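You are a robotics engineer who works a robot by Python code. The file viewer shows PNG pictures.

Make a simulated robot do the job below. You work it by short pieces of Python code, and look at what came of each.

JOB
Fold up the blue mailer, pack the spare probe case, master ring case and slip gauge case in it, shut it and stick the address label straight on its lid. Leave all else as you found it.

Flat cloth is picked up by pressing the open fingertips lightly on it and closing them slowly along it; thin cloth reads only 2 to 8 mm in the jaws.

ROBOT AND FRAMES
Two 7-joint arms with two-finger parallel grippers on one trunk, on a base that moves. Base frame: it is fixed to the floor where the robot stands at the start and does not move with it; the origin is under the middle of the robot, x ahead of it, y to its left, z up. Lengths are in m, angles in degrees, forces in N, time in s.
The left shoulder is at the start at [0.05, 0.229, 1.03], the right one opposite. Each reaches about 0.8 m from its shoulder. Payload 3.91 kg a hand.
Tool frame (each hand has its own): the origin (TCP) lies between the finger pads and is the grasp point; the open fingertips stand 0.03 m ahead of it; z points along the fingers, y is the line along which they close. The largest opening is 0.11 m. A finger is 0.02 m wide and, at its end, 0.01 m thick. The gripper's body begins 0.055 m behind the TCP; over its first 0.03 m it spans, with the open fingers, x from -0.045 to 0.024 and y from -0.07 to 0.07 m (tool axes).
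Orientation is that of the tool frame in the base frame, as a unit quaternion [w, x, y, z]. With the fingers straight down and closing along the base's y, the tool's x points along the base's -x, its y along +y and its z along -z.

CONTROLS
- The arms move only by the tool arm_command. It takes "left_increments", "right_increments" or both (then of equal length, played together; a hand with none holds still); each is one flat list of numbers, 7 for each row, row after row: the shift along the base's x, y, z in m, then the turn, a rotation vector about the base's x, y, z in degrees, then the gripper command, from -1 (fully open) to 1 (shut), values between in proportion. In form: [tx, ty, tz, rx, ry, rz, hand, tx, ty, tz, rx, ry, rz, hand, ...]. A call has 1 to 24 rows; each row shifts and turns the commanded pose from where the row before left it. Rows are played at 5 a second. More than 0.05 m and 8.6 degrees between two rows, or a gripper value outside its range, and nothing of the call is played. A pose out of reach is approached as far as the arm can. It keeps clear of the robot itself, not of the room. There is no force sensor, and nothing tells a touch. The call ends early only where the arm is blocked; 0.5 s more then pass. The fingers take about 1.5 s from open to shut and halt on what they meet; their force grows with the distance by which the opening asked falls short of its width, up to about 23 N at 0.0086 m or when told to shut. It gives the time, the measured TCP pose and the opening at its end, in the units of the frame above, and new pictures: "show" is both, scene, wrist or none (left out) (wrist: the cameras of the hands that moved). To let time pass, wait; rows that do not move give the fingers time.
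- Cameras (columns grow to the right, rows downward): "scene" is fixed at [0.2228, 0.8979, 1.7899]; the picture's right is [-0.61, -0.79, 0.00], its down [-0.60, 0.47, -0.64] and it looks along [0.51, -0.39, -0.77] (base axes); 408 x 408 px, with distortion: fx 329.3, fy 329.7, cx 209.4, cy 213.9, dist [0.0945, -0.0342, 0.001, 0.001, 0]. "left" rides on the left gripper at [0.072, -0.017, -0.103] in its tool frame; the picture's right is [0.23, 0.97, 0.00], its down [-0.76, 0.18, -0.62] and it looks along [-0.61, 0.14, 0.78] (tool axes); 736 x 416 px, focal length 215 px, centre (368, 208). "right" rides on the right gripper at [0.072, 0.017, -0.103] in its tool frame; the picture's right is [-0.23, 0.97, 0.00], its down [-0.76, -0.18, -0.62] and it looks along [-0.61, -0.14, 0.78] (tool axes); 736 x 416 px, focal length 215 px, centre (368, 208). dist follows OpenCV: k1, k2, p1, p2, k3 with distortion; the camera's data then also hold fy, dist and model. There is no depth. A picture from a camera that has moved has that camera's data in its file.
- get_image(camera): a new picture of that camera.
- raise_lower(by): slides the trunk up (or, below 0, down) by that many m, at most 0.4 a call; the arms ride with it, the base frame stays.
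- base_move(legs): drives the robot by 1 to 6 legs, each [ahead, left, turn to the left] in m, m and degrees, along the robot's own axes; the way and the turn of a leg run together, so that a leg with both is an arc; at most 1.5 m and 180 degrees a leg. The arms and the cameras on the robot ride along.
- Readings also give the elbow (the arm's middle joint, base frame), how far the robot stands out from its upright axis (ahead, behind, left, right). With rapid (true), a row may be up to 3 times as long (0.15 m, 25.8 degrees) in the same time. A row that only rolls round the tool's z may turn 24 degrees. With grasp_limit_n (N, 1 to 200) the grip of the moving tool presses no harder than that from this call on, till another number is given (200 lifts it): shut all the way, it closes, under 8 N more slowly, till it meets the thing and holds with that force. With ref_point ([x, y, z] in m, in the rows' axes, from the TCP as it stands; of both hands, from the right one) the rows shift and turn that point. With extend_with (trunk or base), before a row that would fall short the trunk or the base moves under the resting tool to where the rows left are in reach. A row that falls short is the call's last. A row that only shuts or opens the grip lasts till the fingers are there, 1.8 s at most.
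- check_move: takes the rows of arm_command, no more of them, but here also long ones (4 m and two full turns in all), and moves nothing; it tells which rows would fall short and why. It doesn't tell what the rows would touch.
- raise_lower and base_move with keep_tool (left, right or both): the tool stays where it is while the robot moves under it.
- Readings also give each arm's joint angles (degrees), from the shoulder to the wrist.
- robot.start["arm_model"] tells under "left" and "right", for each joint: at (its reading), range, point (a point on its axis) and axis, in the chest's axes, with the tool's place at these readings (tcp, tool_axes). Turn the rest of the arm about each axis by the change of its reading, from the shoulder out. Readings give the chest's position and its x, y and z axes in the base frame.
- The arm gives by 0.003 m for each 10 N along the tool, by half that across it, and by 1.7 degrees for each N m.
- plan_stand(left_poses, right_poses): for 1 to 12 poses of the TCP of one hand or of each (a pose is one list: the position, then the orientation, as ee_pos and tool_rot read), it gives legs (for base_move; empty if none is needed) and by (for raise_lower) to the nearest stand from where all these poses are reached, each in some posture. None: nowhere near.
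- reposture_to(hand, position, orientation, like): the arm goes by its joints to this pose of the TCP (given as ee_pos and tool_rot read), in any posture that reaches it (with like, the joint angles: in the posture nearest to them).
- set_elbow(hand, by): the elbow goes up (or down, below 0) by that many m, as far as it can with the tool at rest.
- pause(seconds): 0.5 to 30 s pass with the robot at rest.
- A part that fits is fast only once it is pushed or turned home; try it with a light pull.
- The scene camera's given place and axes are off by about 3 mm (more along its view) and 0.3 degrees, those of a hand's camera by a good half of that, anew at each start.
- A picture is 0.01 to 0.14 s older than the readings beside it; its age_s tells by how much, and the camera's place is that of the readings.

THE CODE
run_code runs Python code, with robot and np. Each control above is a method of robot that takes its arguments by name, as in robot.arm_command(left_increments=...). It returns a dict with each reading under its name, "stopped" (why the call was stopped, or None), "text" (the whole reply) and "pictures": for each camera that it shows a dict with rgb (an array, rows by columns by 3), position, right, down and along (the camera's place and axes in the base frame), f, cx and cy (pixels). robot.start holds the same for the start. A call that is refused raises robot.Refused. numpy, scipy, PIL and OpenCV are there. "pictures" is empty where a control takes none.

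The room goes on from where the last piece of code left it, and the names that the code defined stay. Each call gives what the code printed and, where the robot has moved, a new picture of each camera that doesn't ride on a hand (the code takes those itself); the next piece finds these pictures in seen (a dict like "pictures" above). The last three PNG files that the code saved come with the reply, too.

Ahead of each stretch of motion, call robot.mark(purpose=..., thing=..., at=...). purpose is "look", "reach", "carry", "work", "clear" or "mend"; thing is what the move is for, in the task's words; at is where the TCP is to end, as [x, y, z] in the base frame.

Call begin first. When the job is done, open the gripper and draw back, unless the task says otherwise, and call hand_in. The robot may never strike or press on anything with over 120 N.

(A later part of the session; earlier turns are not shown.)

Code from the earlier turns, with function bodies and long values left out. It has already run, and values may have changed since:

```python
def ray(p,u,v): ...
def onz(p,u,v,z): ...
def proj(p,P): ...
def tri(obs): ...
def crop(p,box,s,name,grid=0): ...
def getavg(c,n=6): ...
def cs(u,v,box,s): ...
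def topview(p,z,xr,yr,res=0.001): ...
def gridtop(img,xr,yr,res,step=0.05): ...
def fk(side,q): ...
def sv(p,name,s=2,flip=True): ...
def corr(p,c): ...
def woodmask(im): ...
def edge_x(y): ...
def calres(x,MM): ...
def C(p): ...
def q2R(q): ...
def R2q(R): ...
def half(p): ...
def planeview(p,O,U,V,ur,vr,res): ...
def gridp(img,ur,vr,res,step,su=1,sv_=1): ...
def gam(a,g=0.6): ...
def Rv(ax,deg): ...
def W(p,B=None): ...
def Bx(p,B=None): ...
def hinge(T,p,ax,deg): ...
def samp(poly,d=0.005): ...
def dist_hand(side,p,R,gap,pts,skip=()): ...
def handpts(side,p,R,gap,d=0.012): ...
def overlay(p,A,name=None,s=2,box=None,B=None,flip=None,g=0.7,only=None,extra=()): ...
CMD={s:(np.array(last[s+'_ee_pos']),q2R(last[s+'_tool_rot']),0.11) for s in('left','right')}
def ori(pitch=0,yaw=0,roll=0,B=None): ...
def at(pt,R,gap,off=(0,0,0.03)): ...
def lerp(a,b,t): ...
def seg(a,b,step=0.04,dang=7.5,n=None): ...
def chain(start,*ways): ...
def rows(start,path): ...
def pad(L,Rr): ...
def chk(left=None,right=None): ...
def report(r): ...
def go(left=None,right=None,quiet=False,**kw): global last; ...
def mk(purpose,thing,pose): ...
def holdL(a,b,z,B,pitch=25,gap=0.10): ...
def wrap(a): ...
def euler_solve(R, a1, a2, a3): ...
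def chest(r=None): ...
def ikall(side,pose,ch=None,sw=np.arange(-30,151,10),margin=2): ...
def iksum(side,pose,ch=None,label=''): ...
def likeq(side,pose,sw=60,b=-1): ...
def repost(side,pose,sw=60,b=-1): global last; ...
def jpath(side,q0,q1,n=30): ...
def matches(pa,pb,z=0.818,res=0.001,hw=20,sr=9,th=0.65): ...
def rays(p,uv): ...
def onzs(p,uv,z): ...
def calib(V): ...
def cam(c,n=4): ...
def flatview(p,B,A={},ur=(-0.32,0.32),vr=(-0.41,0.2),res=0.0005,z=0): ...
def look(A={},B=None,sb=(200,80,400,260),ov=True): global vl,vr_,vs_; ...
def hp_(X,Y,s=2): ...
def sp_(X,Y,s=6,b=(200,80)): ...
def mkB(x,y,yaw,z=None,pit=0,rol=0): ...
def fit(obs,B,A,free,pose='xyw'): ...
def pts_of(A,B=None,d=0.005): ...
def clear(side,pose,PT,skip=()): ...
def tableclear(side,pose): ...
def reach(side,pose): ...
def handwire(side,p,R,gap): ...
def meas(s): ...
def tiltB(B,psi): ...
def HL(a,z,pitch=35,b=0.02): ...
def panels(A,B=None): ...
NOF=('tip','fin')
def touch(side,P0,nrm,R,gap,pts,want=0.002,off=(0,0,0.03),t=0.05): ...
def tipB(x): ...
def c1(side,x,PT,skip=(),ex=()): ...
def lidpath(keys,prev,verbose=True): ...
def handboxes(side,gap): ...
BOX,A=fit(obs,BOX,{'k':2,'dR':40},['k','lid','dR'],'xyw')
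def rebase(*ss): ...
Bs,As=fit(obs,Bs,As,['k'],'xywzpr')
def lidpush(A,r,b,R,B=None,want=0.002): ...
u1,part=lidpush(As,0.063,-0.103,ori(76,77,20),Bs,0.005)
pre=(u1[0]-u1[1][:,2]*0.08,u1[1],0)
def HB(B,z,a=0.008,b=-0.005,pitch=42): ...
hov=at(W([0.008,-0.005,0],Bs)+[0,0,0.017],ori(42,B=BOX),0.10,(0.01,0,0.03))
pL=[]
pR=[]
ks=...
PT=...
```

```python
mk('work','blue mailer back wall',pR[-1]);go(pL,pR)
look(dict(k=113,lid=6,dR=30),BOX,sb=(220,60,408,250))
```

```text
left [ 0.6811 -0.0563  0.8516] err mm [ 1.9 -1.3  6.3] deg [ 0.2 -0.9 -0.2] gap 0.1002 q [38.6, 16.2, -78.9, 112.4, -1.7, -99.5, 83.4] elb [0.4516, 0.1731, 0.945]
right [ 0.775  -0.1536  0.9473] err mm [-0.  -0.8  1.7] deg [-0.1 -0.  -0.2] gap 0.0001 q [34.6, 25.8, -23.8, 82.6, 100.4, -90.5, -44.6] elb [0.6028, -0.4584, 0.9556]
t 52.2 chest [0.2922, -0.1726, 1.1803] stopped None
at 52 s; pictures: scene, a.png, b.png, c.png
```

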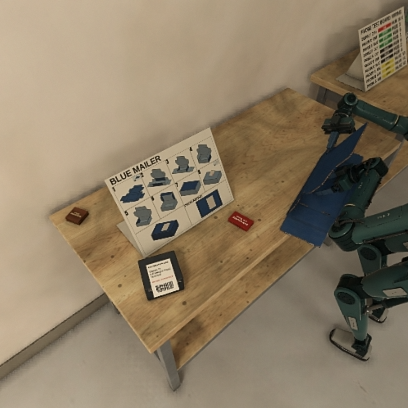

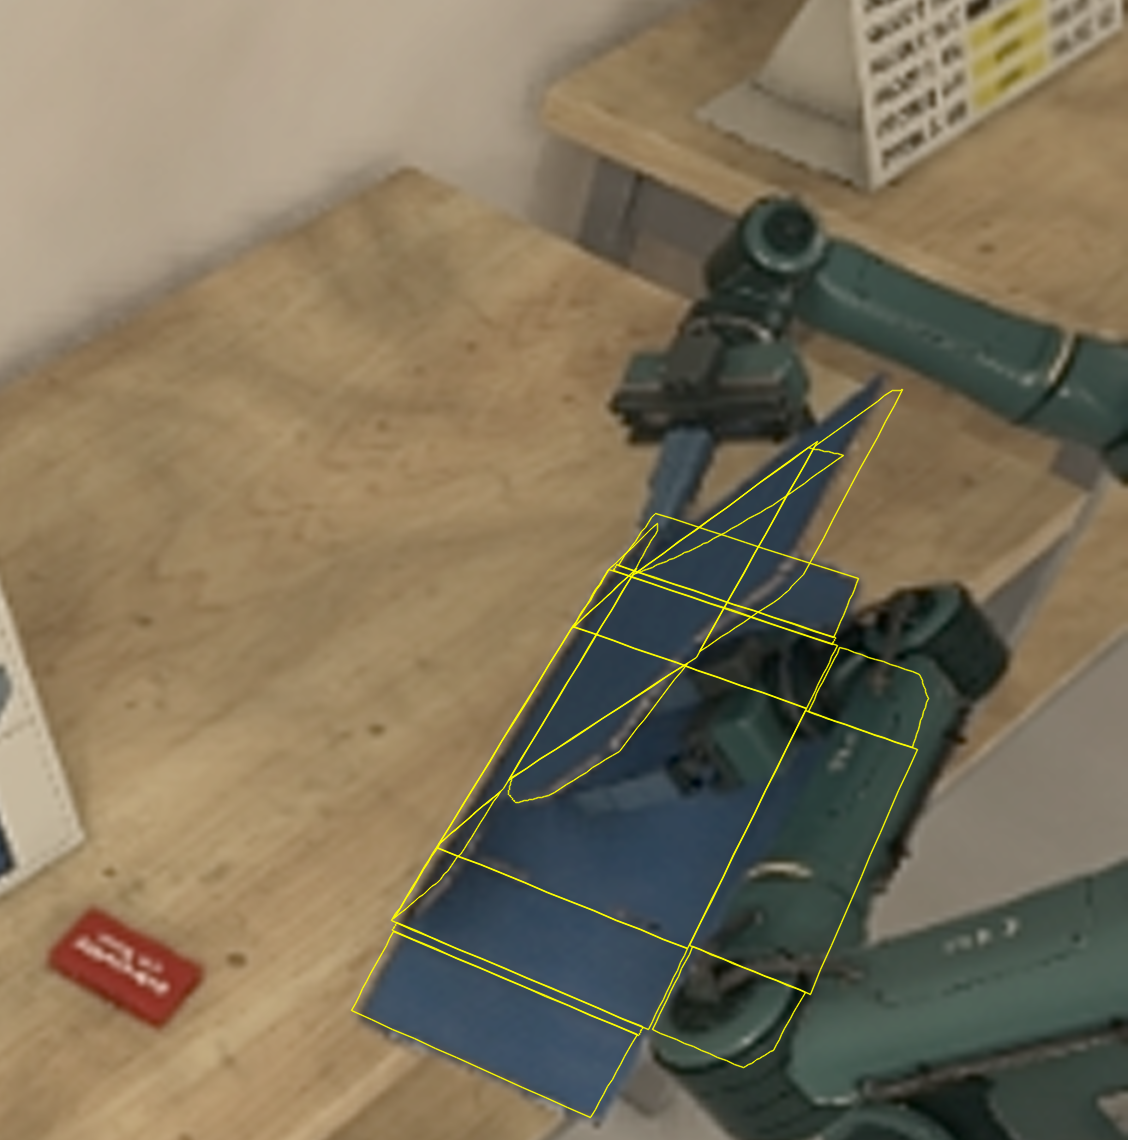

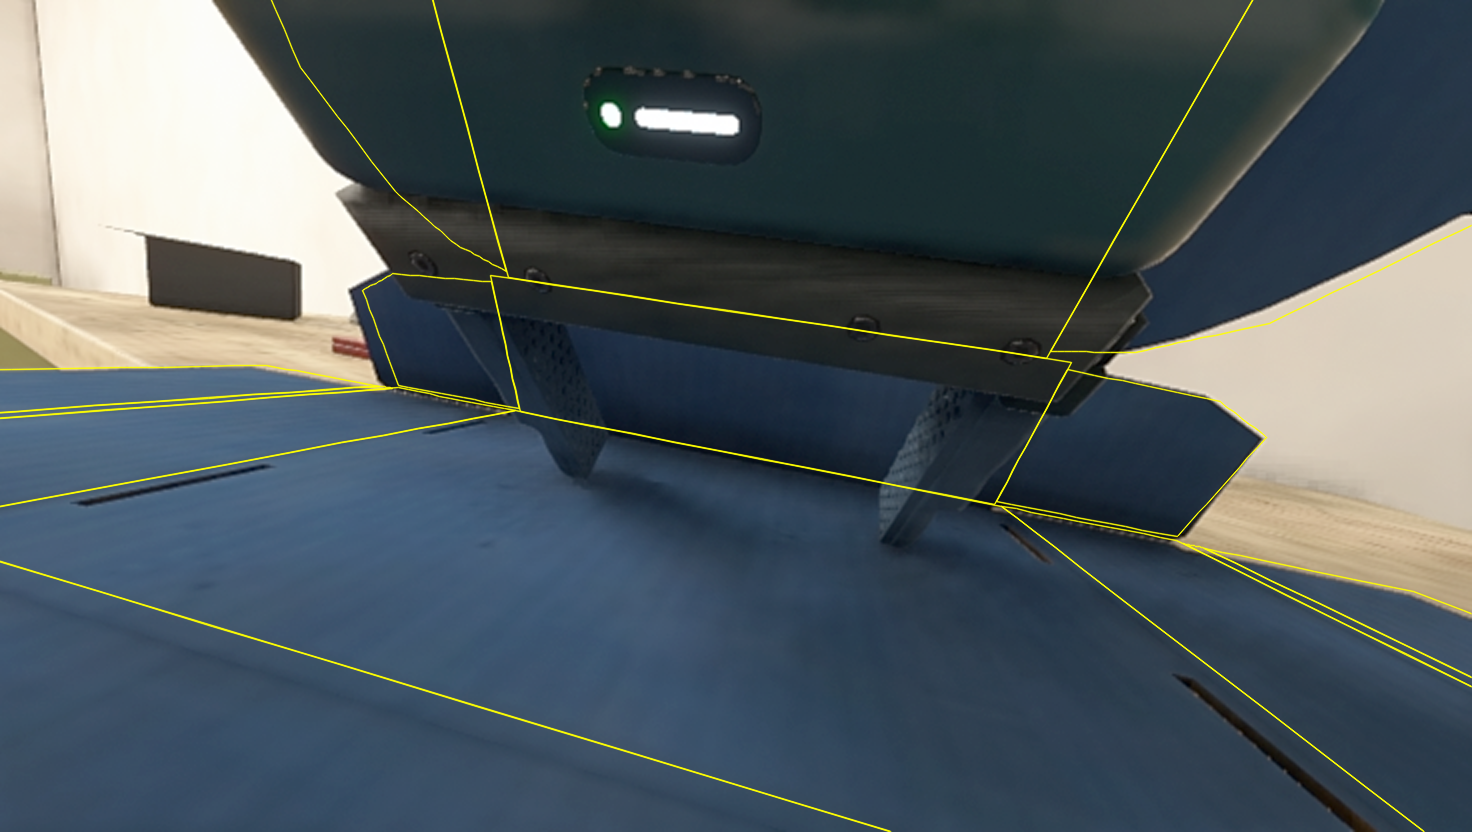

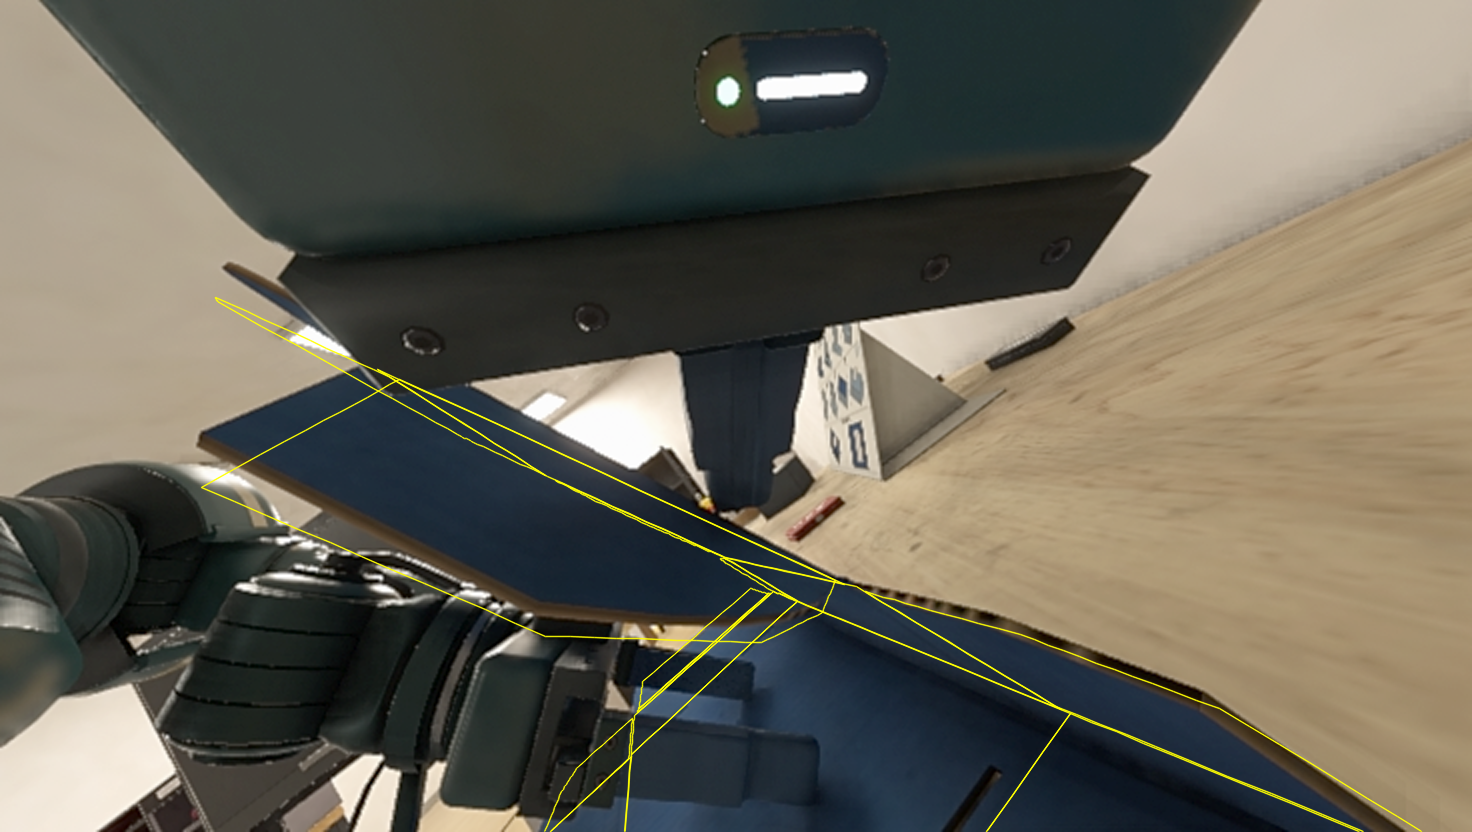

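```python
pB=[lidpush(dict(k=k,lid=0,dR=27),0.04,-0.106,ori(67,95,28))[0] for k in(112,106,100,94,88,82)]
mk('work','blue mailer back wall',pB[-1]);go(right=pB)
look(dict(k=90,lid=0,dR=27),BOX,sb=(220,60,408,250))
```

```text
left [ 0.681  -0.0562  0.8516] err mm [ 1.8 -1.2  6.3] deg [ 0.3 -0.7 -0.2] gap 0.1002 q [38.6, 16.1, -78.9, 112.4, -1.6, -99.5, 83.3] elb [0.4517, 0.1759, 0.9474]
right [ 0.8375 -0.1342  0.9468] err mm [ 0.9 -1.1  1.4] deg [-0.2  0.3 -0. ] gap 0.0001 q [46.2, 19.2, -25.8, 61.0, 98.9, -93.2, -52.5] elb [0.639, -0.4131, 0.991]
t 53.8 chest [0.2923, -0.1724, 1.1803] stopped None
at 54 s; pictures: scene, a.png, b.png, c.png
```

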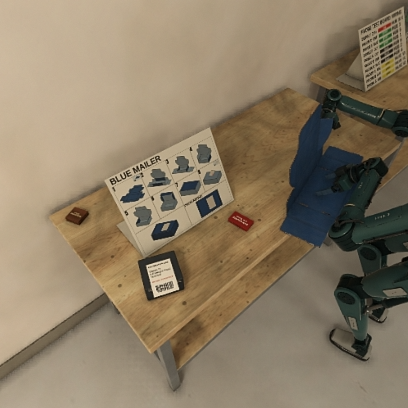

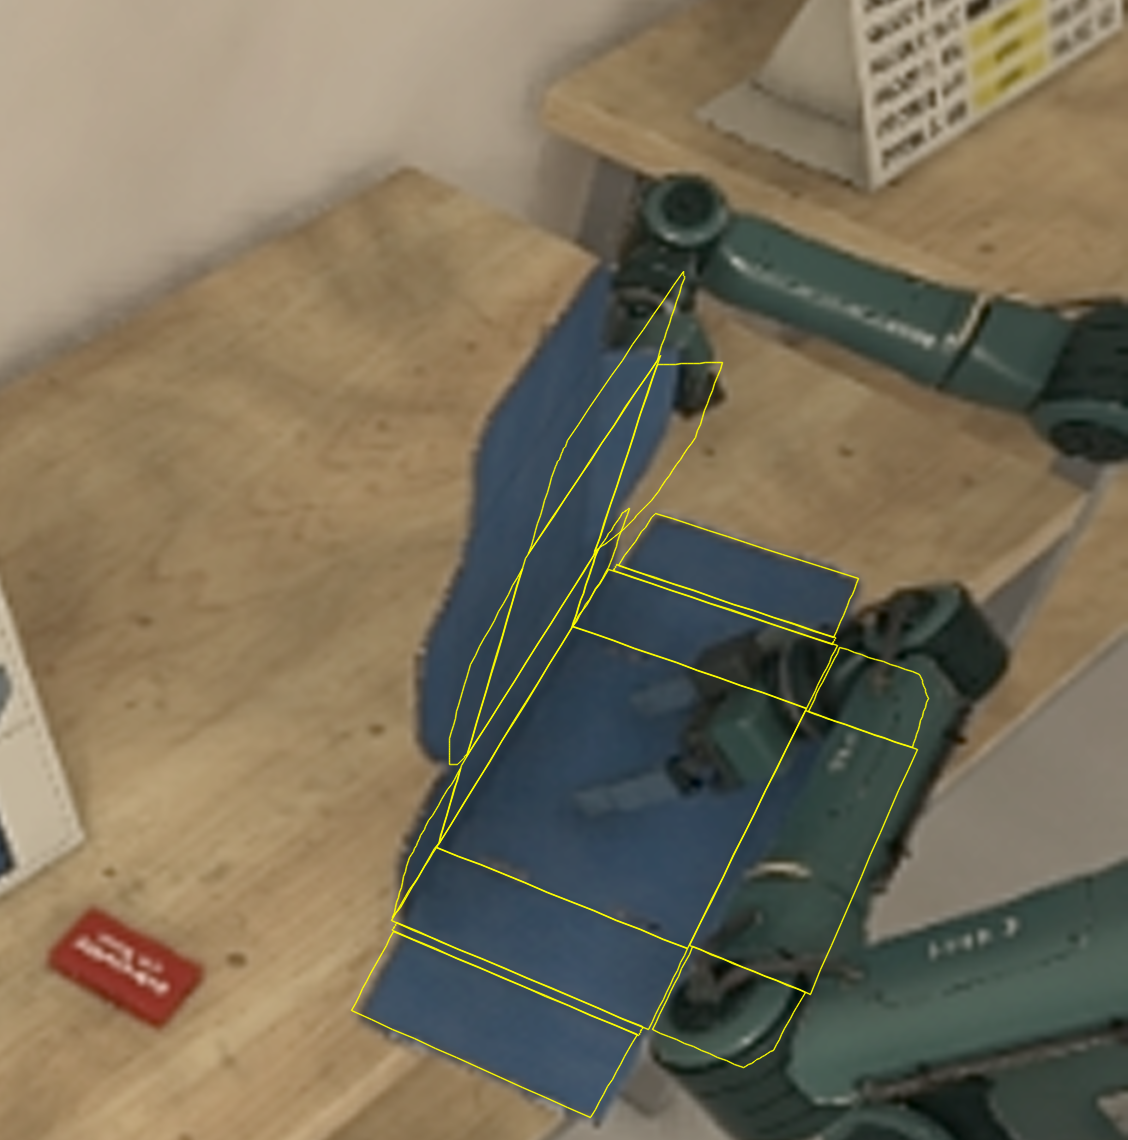

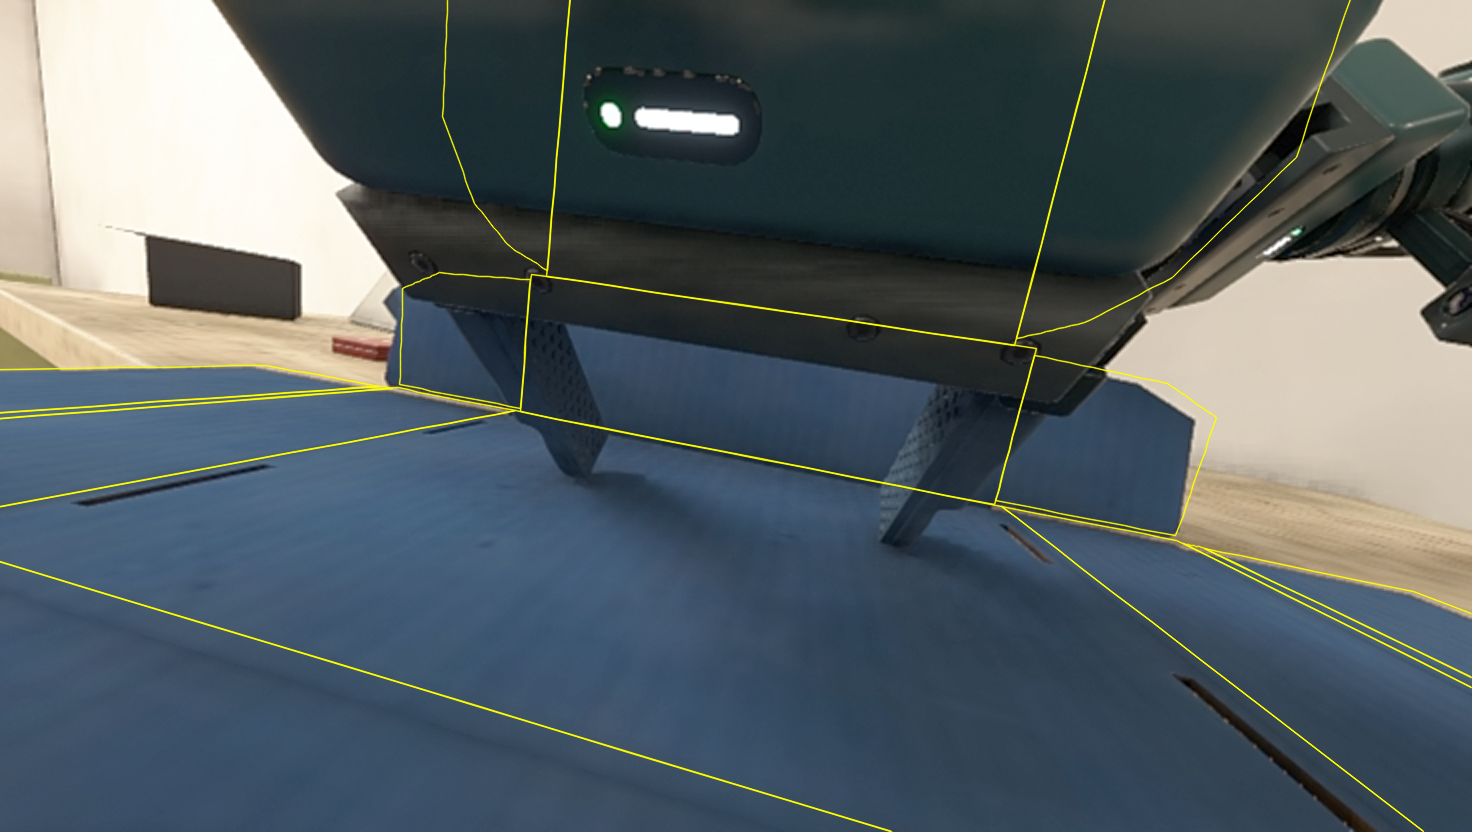

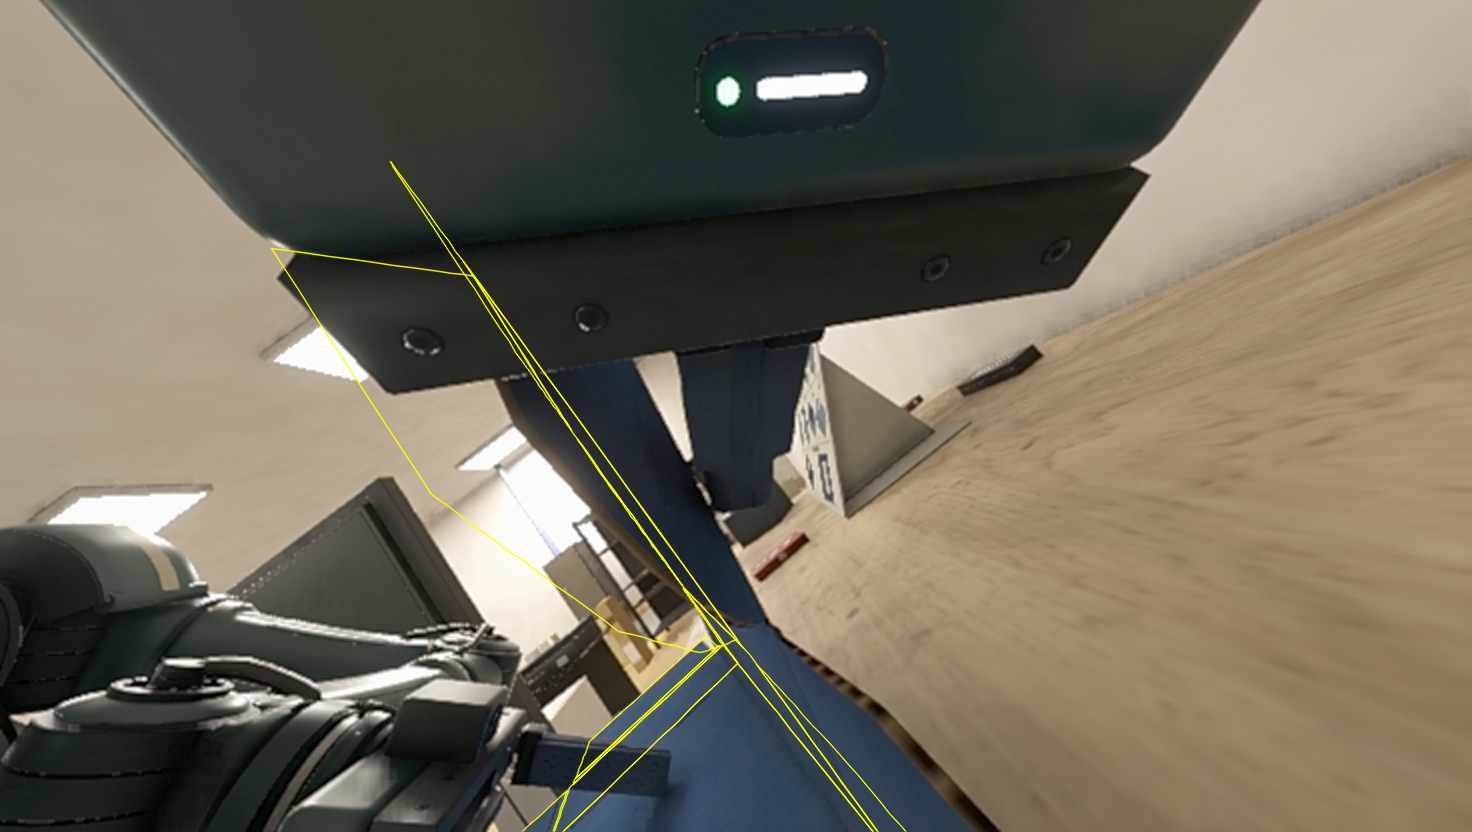

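```python
look(ov=False,sb=(220,60,408,250))
```

```text
at 54 s; pictures: a.png, b.png, c.png
```

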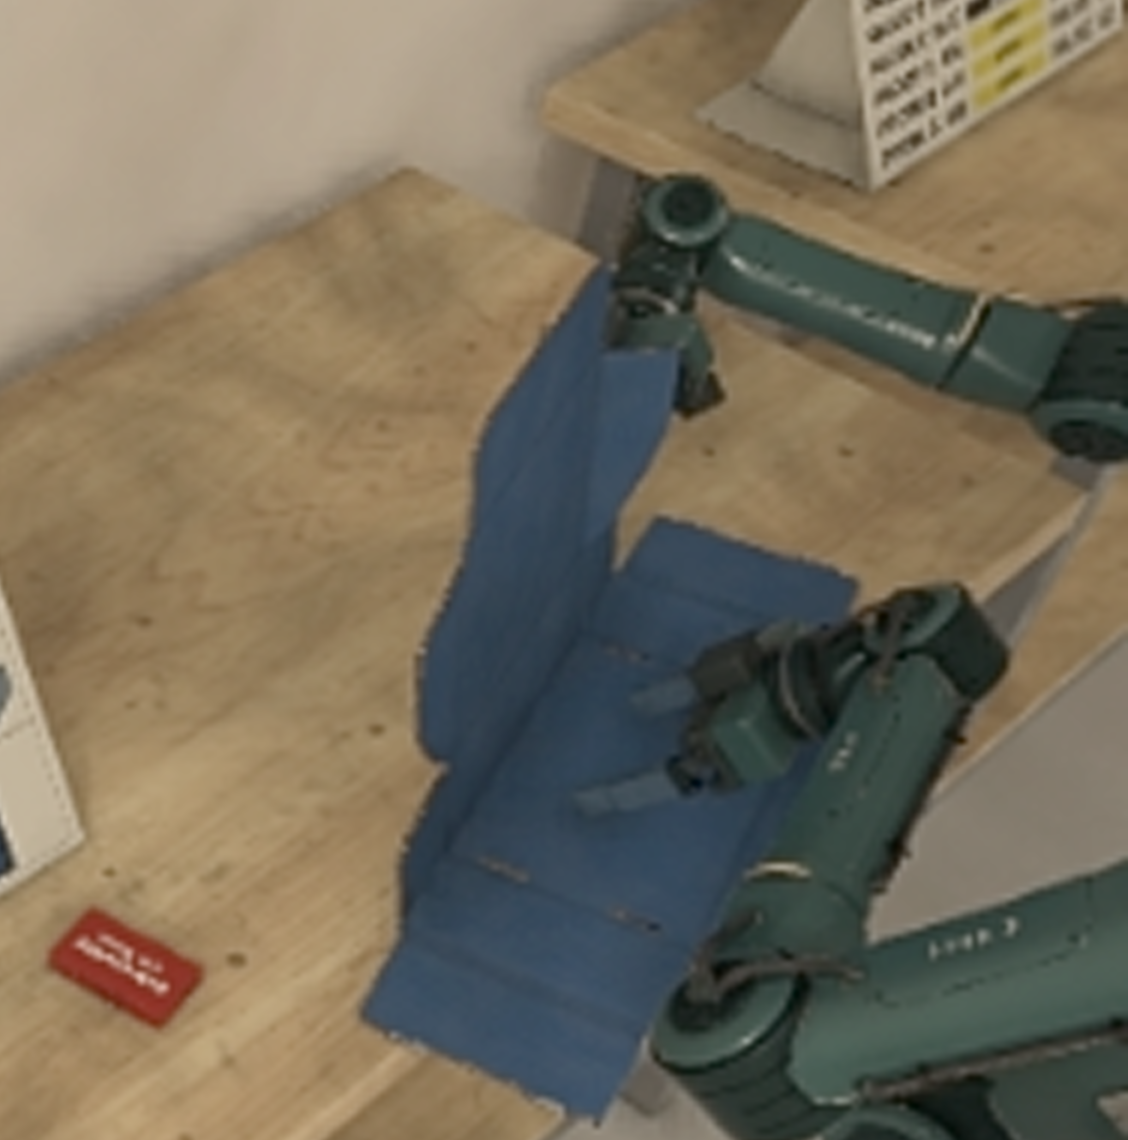

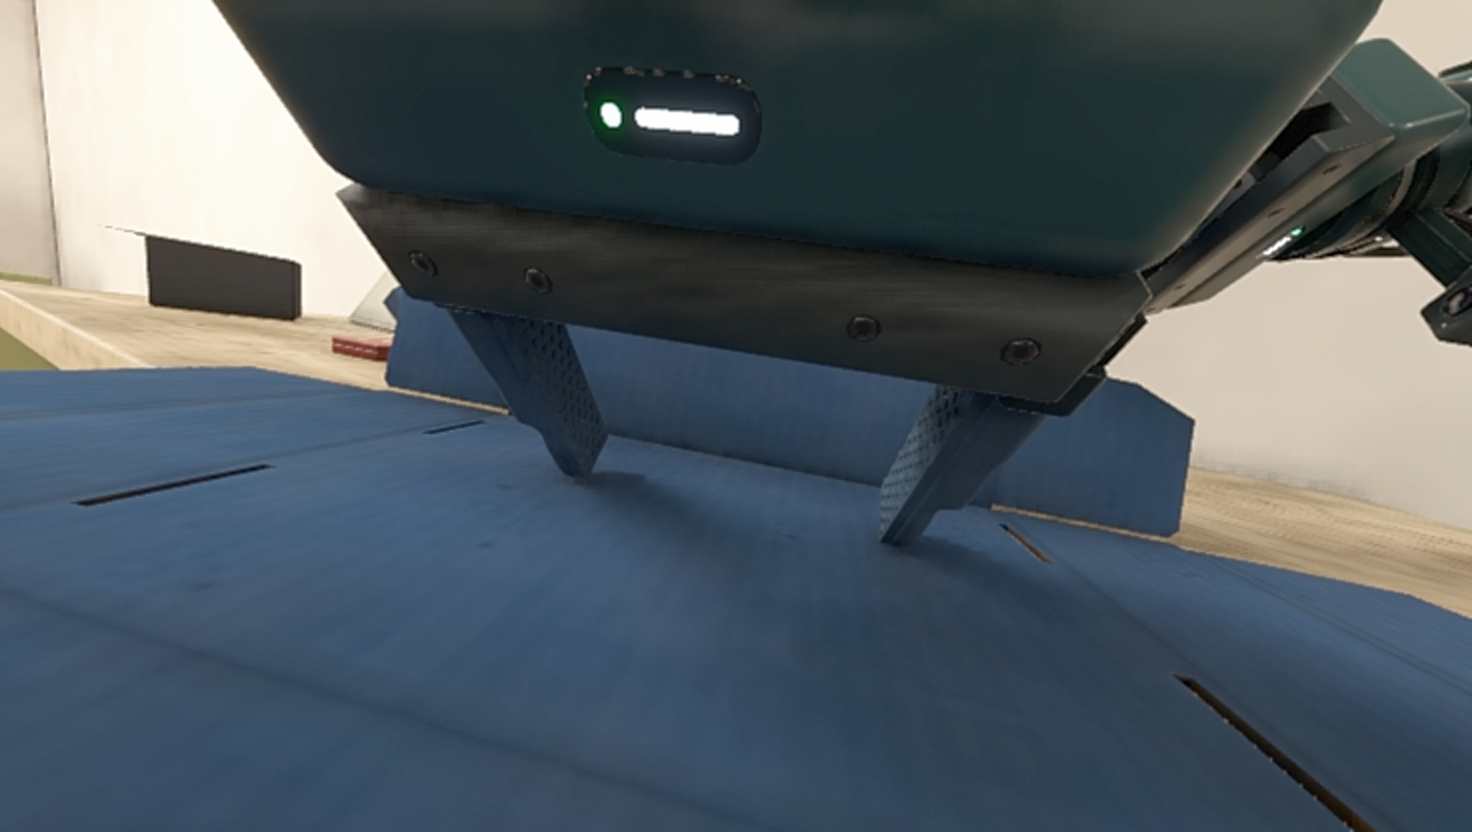

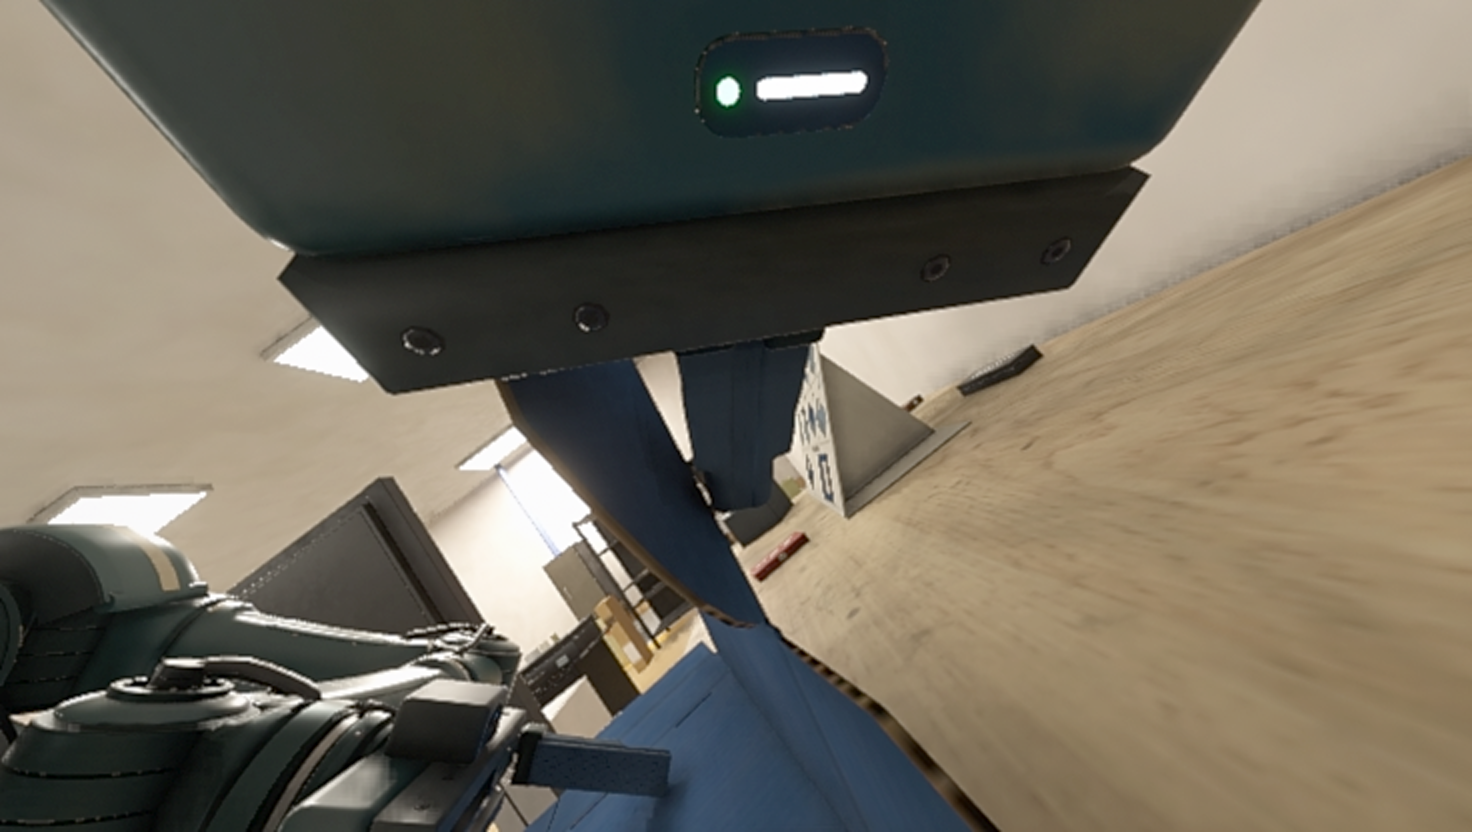

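```python
sb=(220,60)
obs=[(vl,'iL',2,hp_(252,367)),(vl,'iR',2,hp_(1410,594)),(vl,'kL',4,hp_(387,384)),(vl,'kR',4,hp_(1179,532)),(vl,'kR',3,hp_(1195,421)),(vl,'kR',2,hp_(1138,383)),(vl,'base',(0,3),hp_(300,690)),(vl,'base',1,hp_(994,507)),
 (vr_,'dR',3,hp_(497,384)),(vr_,'dR',2,hp_(625,553)),(vr_,'dR',0,hp_(755,624)),(vr_,'dR',1,hp_(703,610)),
 (vs_,'iR',2,sp_(659,516,6,sb)),(vs_,'iR',3,sp_(862,580,6,sb)),(vs_,'iL',2,sp_(361,1016,6,sb)),(vs_,'iL',3,sp_(598,1125,6,sb)),(vs_,'dR',4,sp_(678,349,6,sb)),(vs_,'tuck',2,sp_(604,262,6,sb)),(vs_,'tuck',3,sp_(490,420,6,sb))]
BOX,A=fit(obs,BOX,{'k':80,'dR':25},['k','lid','dR'],'xyw')
print(clear('right',meas('right'),pts_of(A,BOX,0.003))[:2])
overlay(vr_,A,'a.png',flip=2);crop(gam(vr_['rgb'][::-1,::-1]),(300,160,420,320),8,'b.png')
```

```text
{'x': 0.6767, 'y': -0.048, 'w': 21.0748, 'k': 81.9306, 'lid': -9.0016, 'dR': 45.8972} res [2.8, 1.2, 1.0, 3.9, 2.9, 4.3, 1.0, 1.5, 23.5, 13.5, 0.9, 6.1, 0.5, 0.3, 0.5, 0.5, 1.1, 7.9, 8.9]
[(np.float64(-0.3), 'lid', 'tip+'), (np.float64(-0.1), 'dR', 'tip+')]
at 54 s; pictures: a.png, b.png
```

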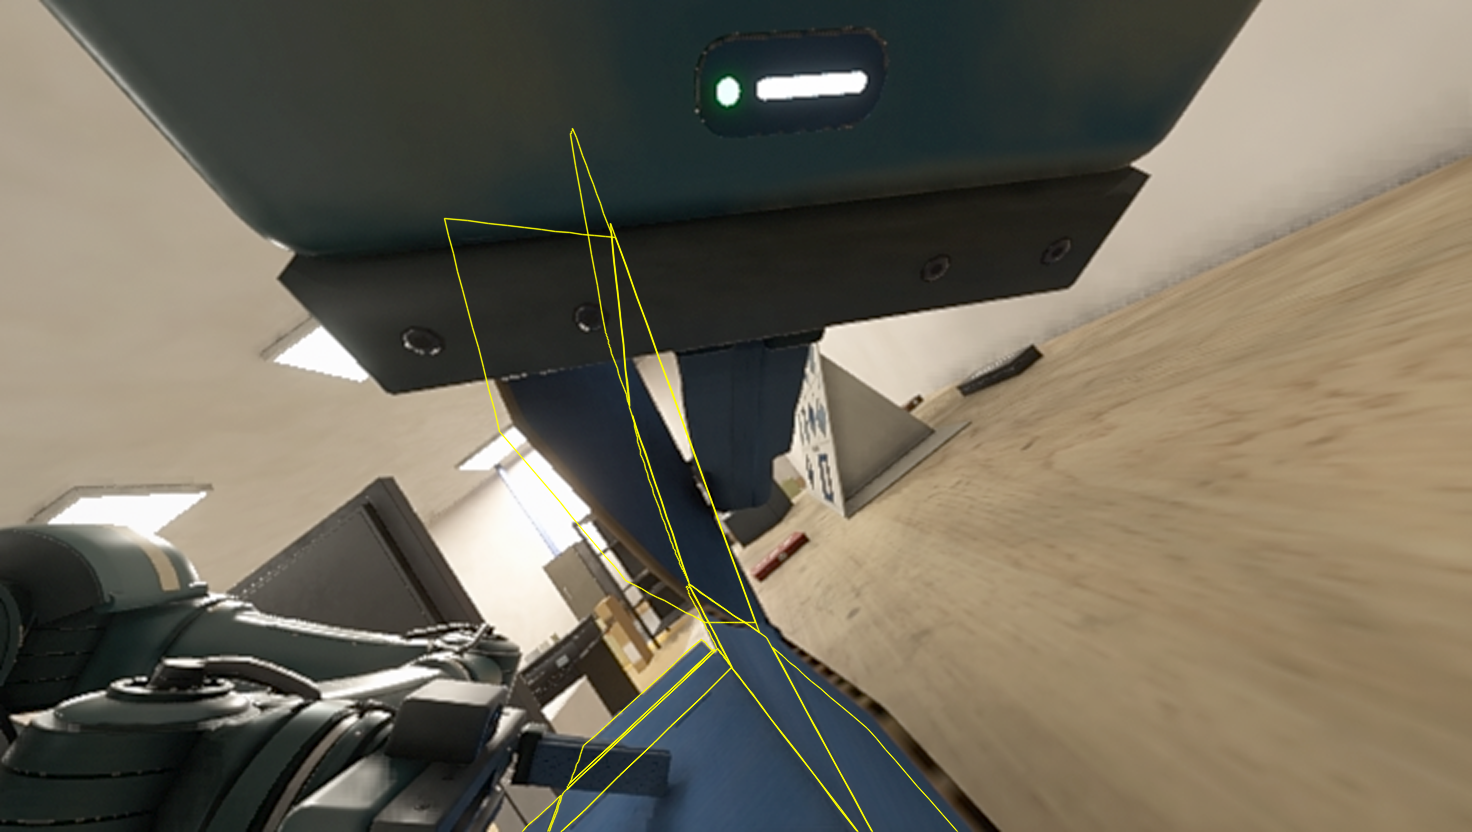

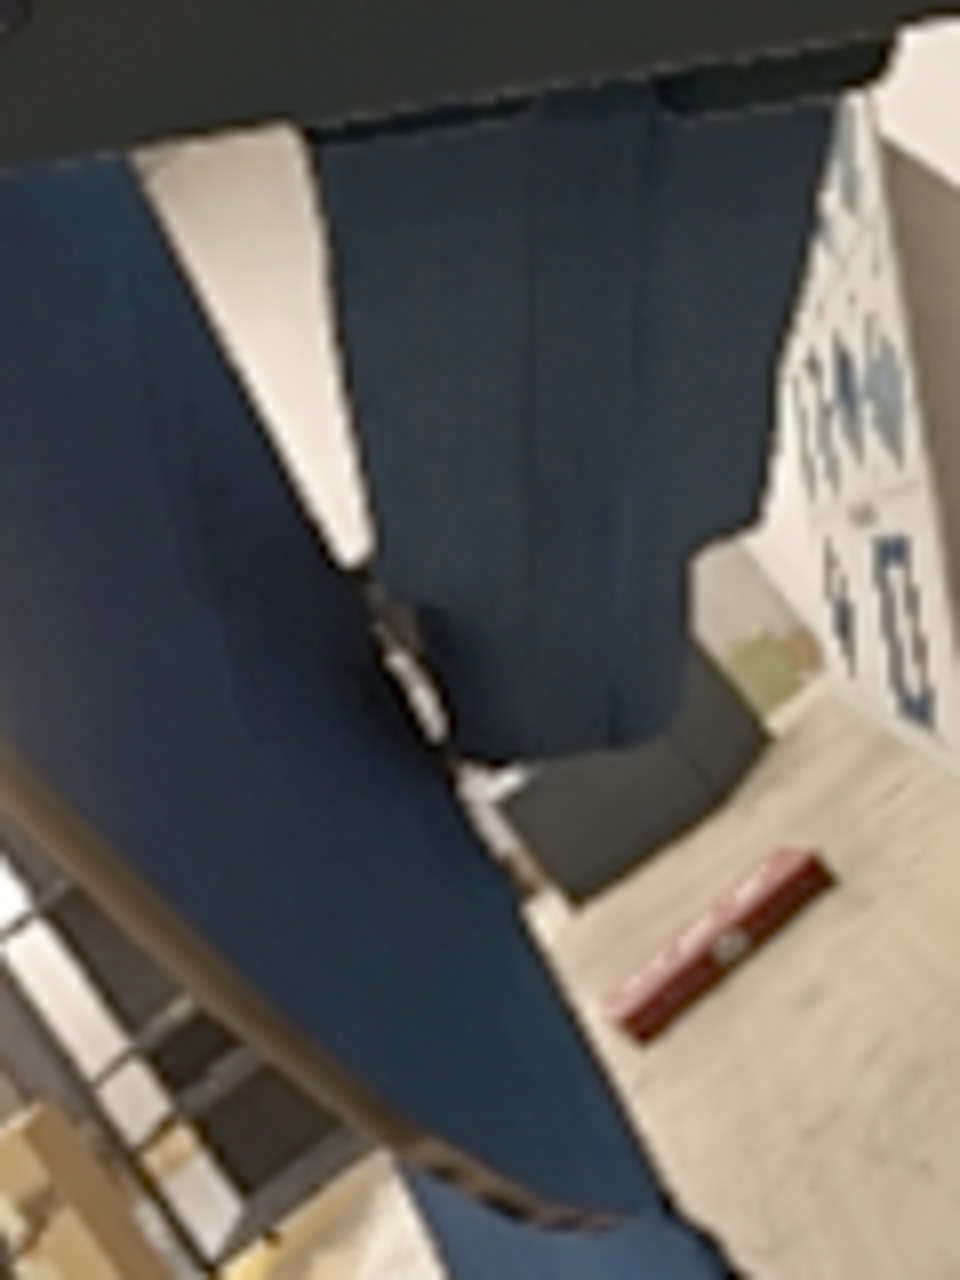

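```python
BOX=mkB(0.6772,-0.0478,20.9)
l47=at(CMD['left'][0]+CMD['left'][1]@[0.01,0,0.03],Rv(BOX['R'][:,1],-5.5)@CMD['left'][1],0.10,(0.01,0,0.03))
pR=[];
for k in(86,93,100,107,114,120,125,129,131):
    AA=dict(k=k,lid=min(4,(k-80)/8),dR=26);x,part=lidpush(AA,0.04-0.014*min(1,(k-80)/30),-0.104,ori(67-(k-80)*0.14,96,28));pR.append(x)
    PT=pts_of(AA,BOX,0.007);print(k,tipB(x),part,c1('right',x,PT,NOF),round(tableclear('right',x),3),c1('left',(l47[0]+[0,0,0.006],l47[1],0.1),PT,(),('base','f')),c1('left',(l47[0]+[0,0,0.006],l47[1],0.1),{'f':PT['f']}))
pL=seg(CMD['left'],l47,n=4);chk(pL,pR)
mk('work','blue mailer back wall',pR[-1]);go(pL,pR+[pR[-1]]*2)
look(dict(k=131,lid=4,dR=26),BOX,sb=(220,60,408,250))
```

```text
86 [ 0.105 -0.104  0.11 ] tip+ dR:body -5 0.079 oR:fin- 57 f:cam 14
93 [ 0.091 -0.104  0.108] tip+ dR:body -2 0.08 k:tip+ 56 f:cam 14
100 [ 0.078 -0.104  0.106] tip+ dR:body 3 0.08 k:tip+ 54 f:cam 14
107 [ 0.066 -0.104  0.101] tip+ dR:body 8 0.078 k:tip+ 50 f:cam 14
114 [ 0.054 -0.104  0.097] tip+ dR:body 13 0.077 lid:bodb 43 f:cam 14
120 [ 0.044 -0.104  0.094] tip+ dR:body 19 0.075 lid:bodb 30 f:cam 14
125 [ 0.035 -0.104  0.089] tip+ dR:body 25 0.073 lid:bodb 18 f:cam 14
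129 [ 0.029 -0.104  0.086] tip+ dR:body 30 0.07 lid:bodb 8 f:cam 14
131 [ 0.026 -0.104  0.084] tip+ dR:body 32 0.069 lid:bodb 3 f:cam 14
every row is in reach
left [ 0.6779 -0.0581  0.85  ] err mm [ 1.3 -2.1  6.1] deg [ 0.1 -0.5 -0.1] gap 0.1 q [38.7, 16.6, -82.8, 112.5, -7.5, -99.0, 86.2] elb [0.4516, 0.1759, 0.9448]
right [ 0.7493 -0.1578  0.9244] err mm [-0.7  1.2  2.5] deg [ 0.3 -0.1 -0.1] gap 0.0001 q [30.4, 28.0, -25.4, 89.7, 95.6, -88.8, -42.6] elb [0.5824, -0.4777, 0.9532]
t 56.0 chest [0.2921, -0.1723, 1.1803] stopped None
at 56 s; pictures: scene, a.png, b.png, c.png
```

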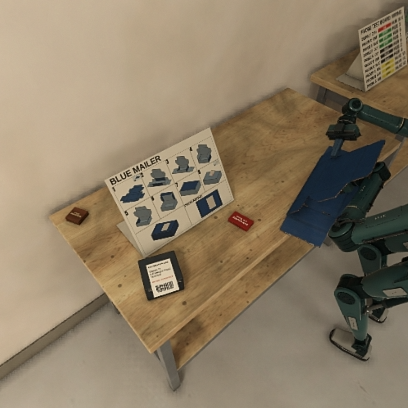

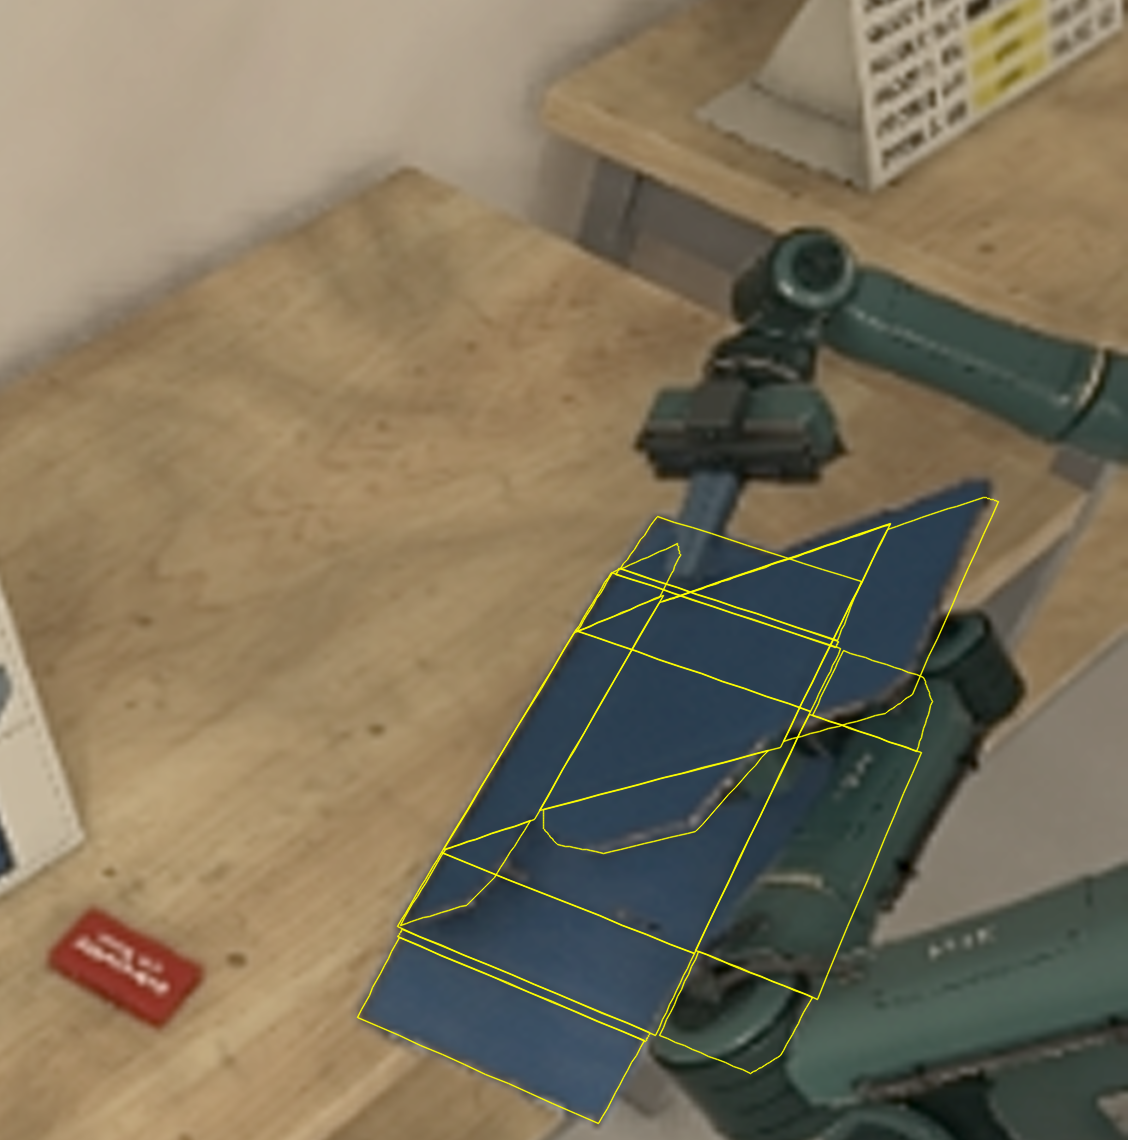

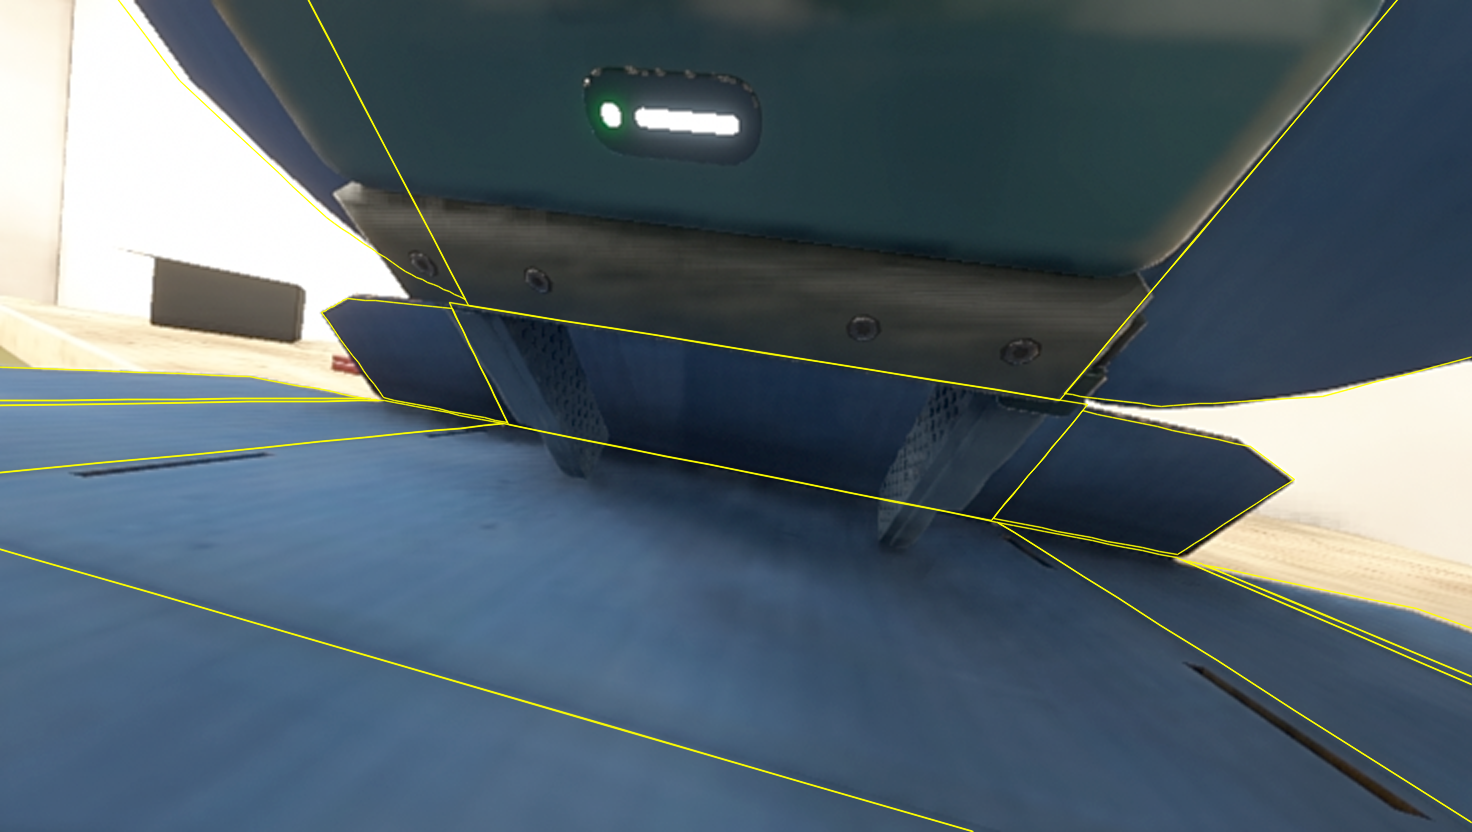

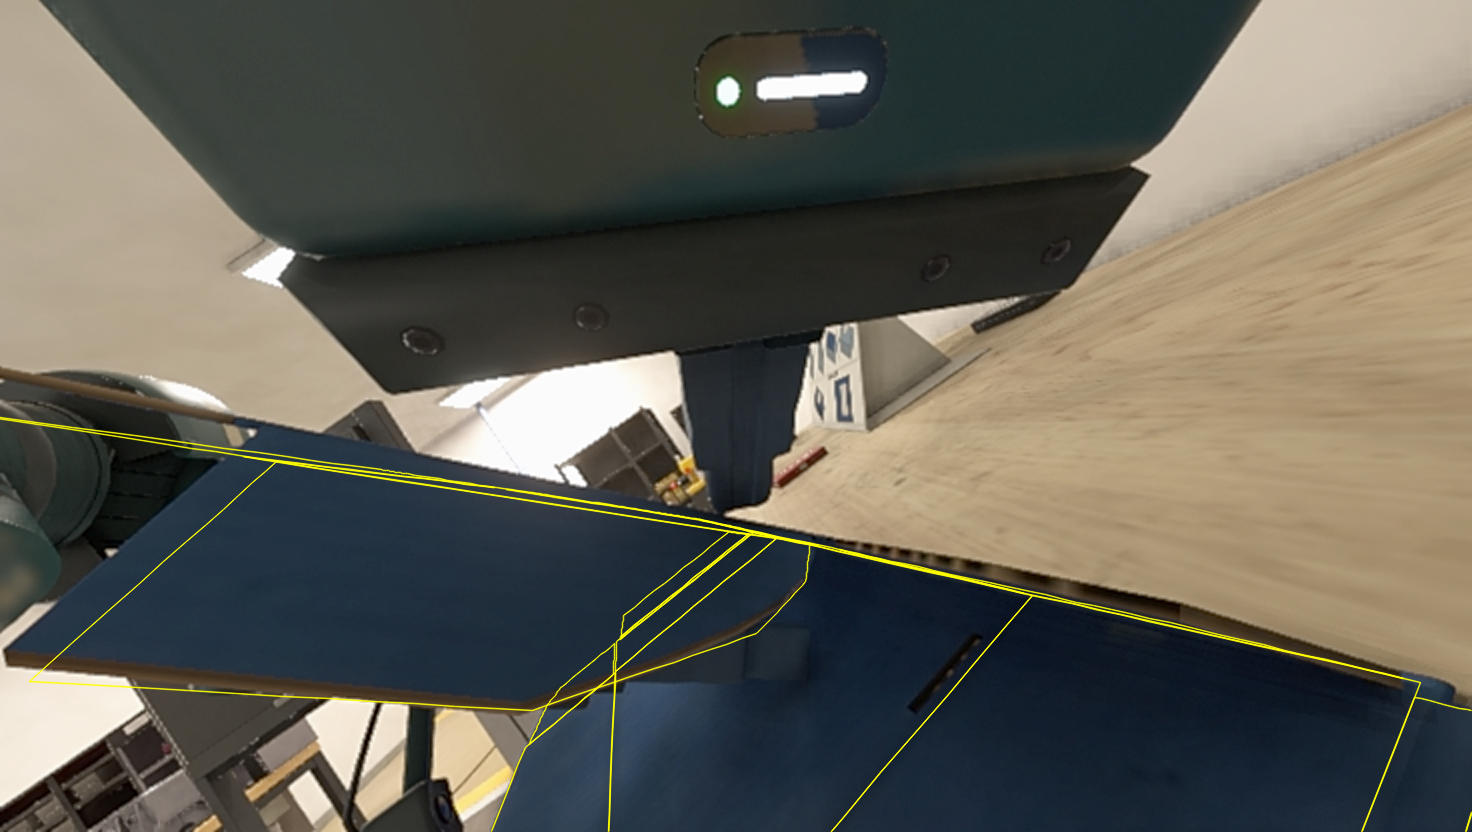

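```python
pB=[lidpush(dict(k=k,lid=0,dR=28),0.03,-0.109,ori(64,95,28))[0] for k in(125,117,109,101,93,86,79,72)]
mk('work','blue mailer back wall',pB[-1]);go(right=pB)
look(dict(k=90,lid=0,dR=28),BOX,sb=(220,60,408,250))
```

```text
left [ 0.6778 -0.0582  0.85  ] err mm [ 1.2 -2.2  6.1] deg [ 0.1 -0.5 -0.1] gap 0.1 q [38.7, 16.6, -82.8, 112.5, -7.5, -99.0, 86.2] elb [0.4516, 0.1759, 0.9448]
right [ 0.8472 -0.1288  0.9345] err mm [ 0.2 -0.4  3.8] deg [-0.4  0.2  0.1] gap 0.0001 q [48.5, 17.5, -27.3, 56.2, 95.7, -93.2, -55.2] elb [0.6509, -0.4054, 0.9969]
t 58.0 chest [0.292, -0.1724, 1.1803] stopped None
at 58 s; pictures: scene, a.png, b.png, c.png
```

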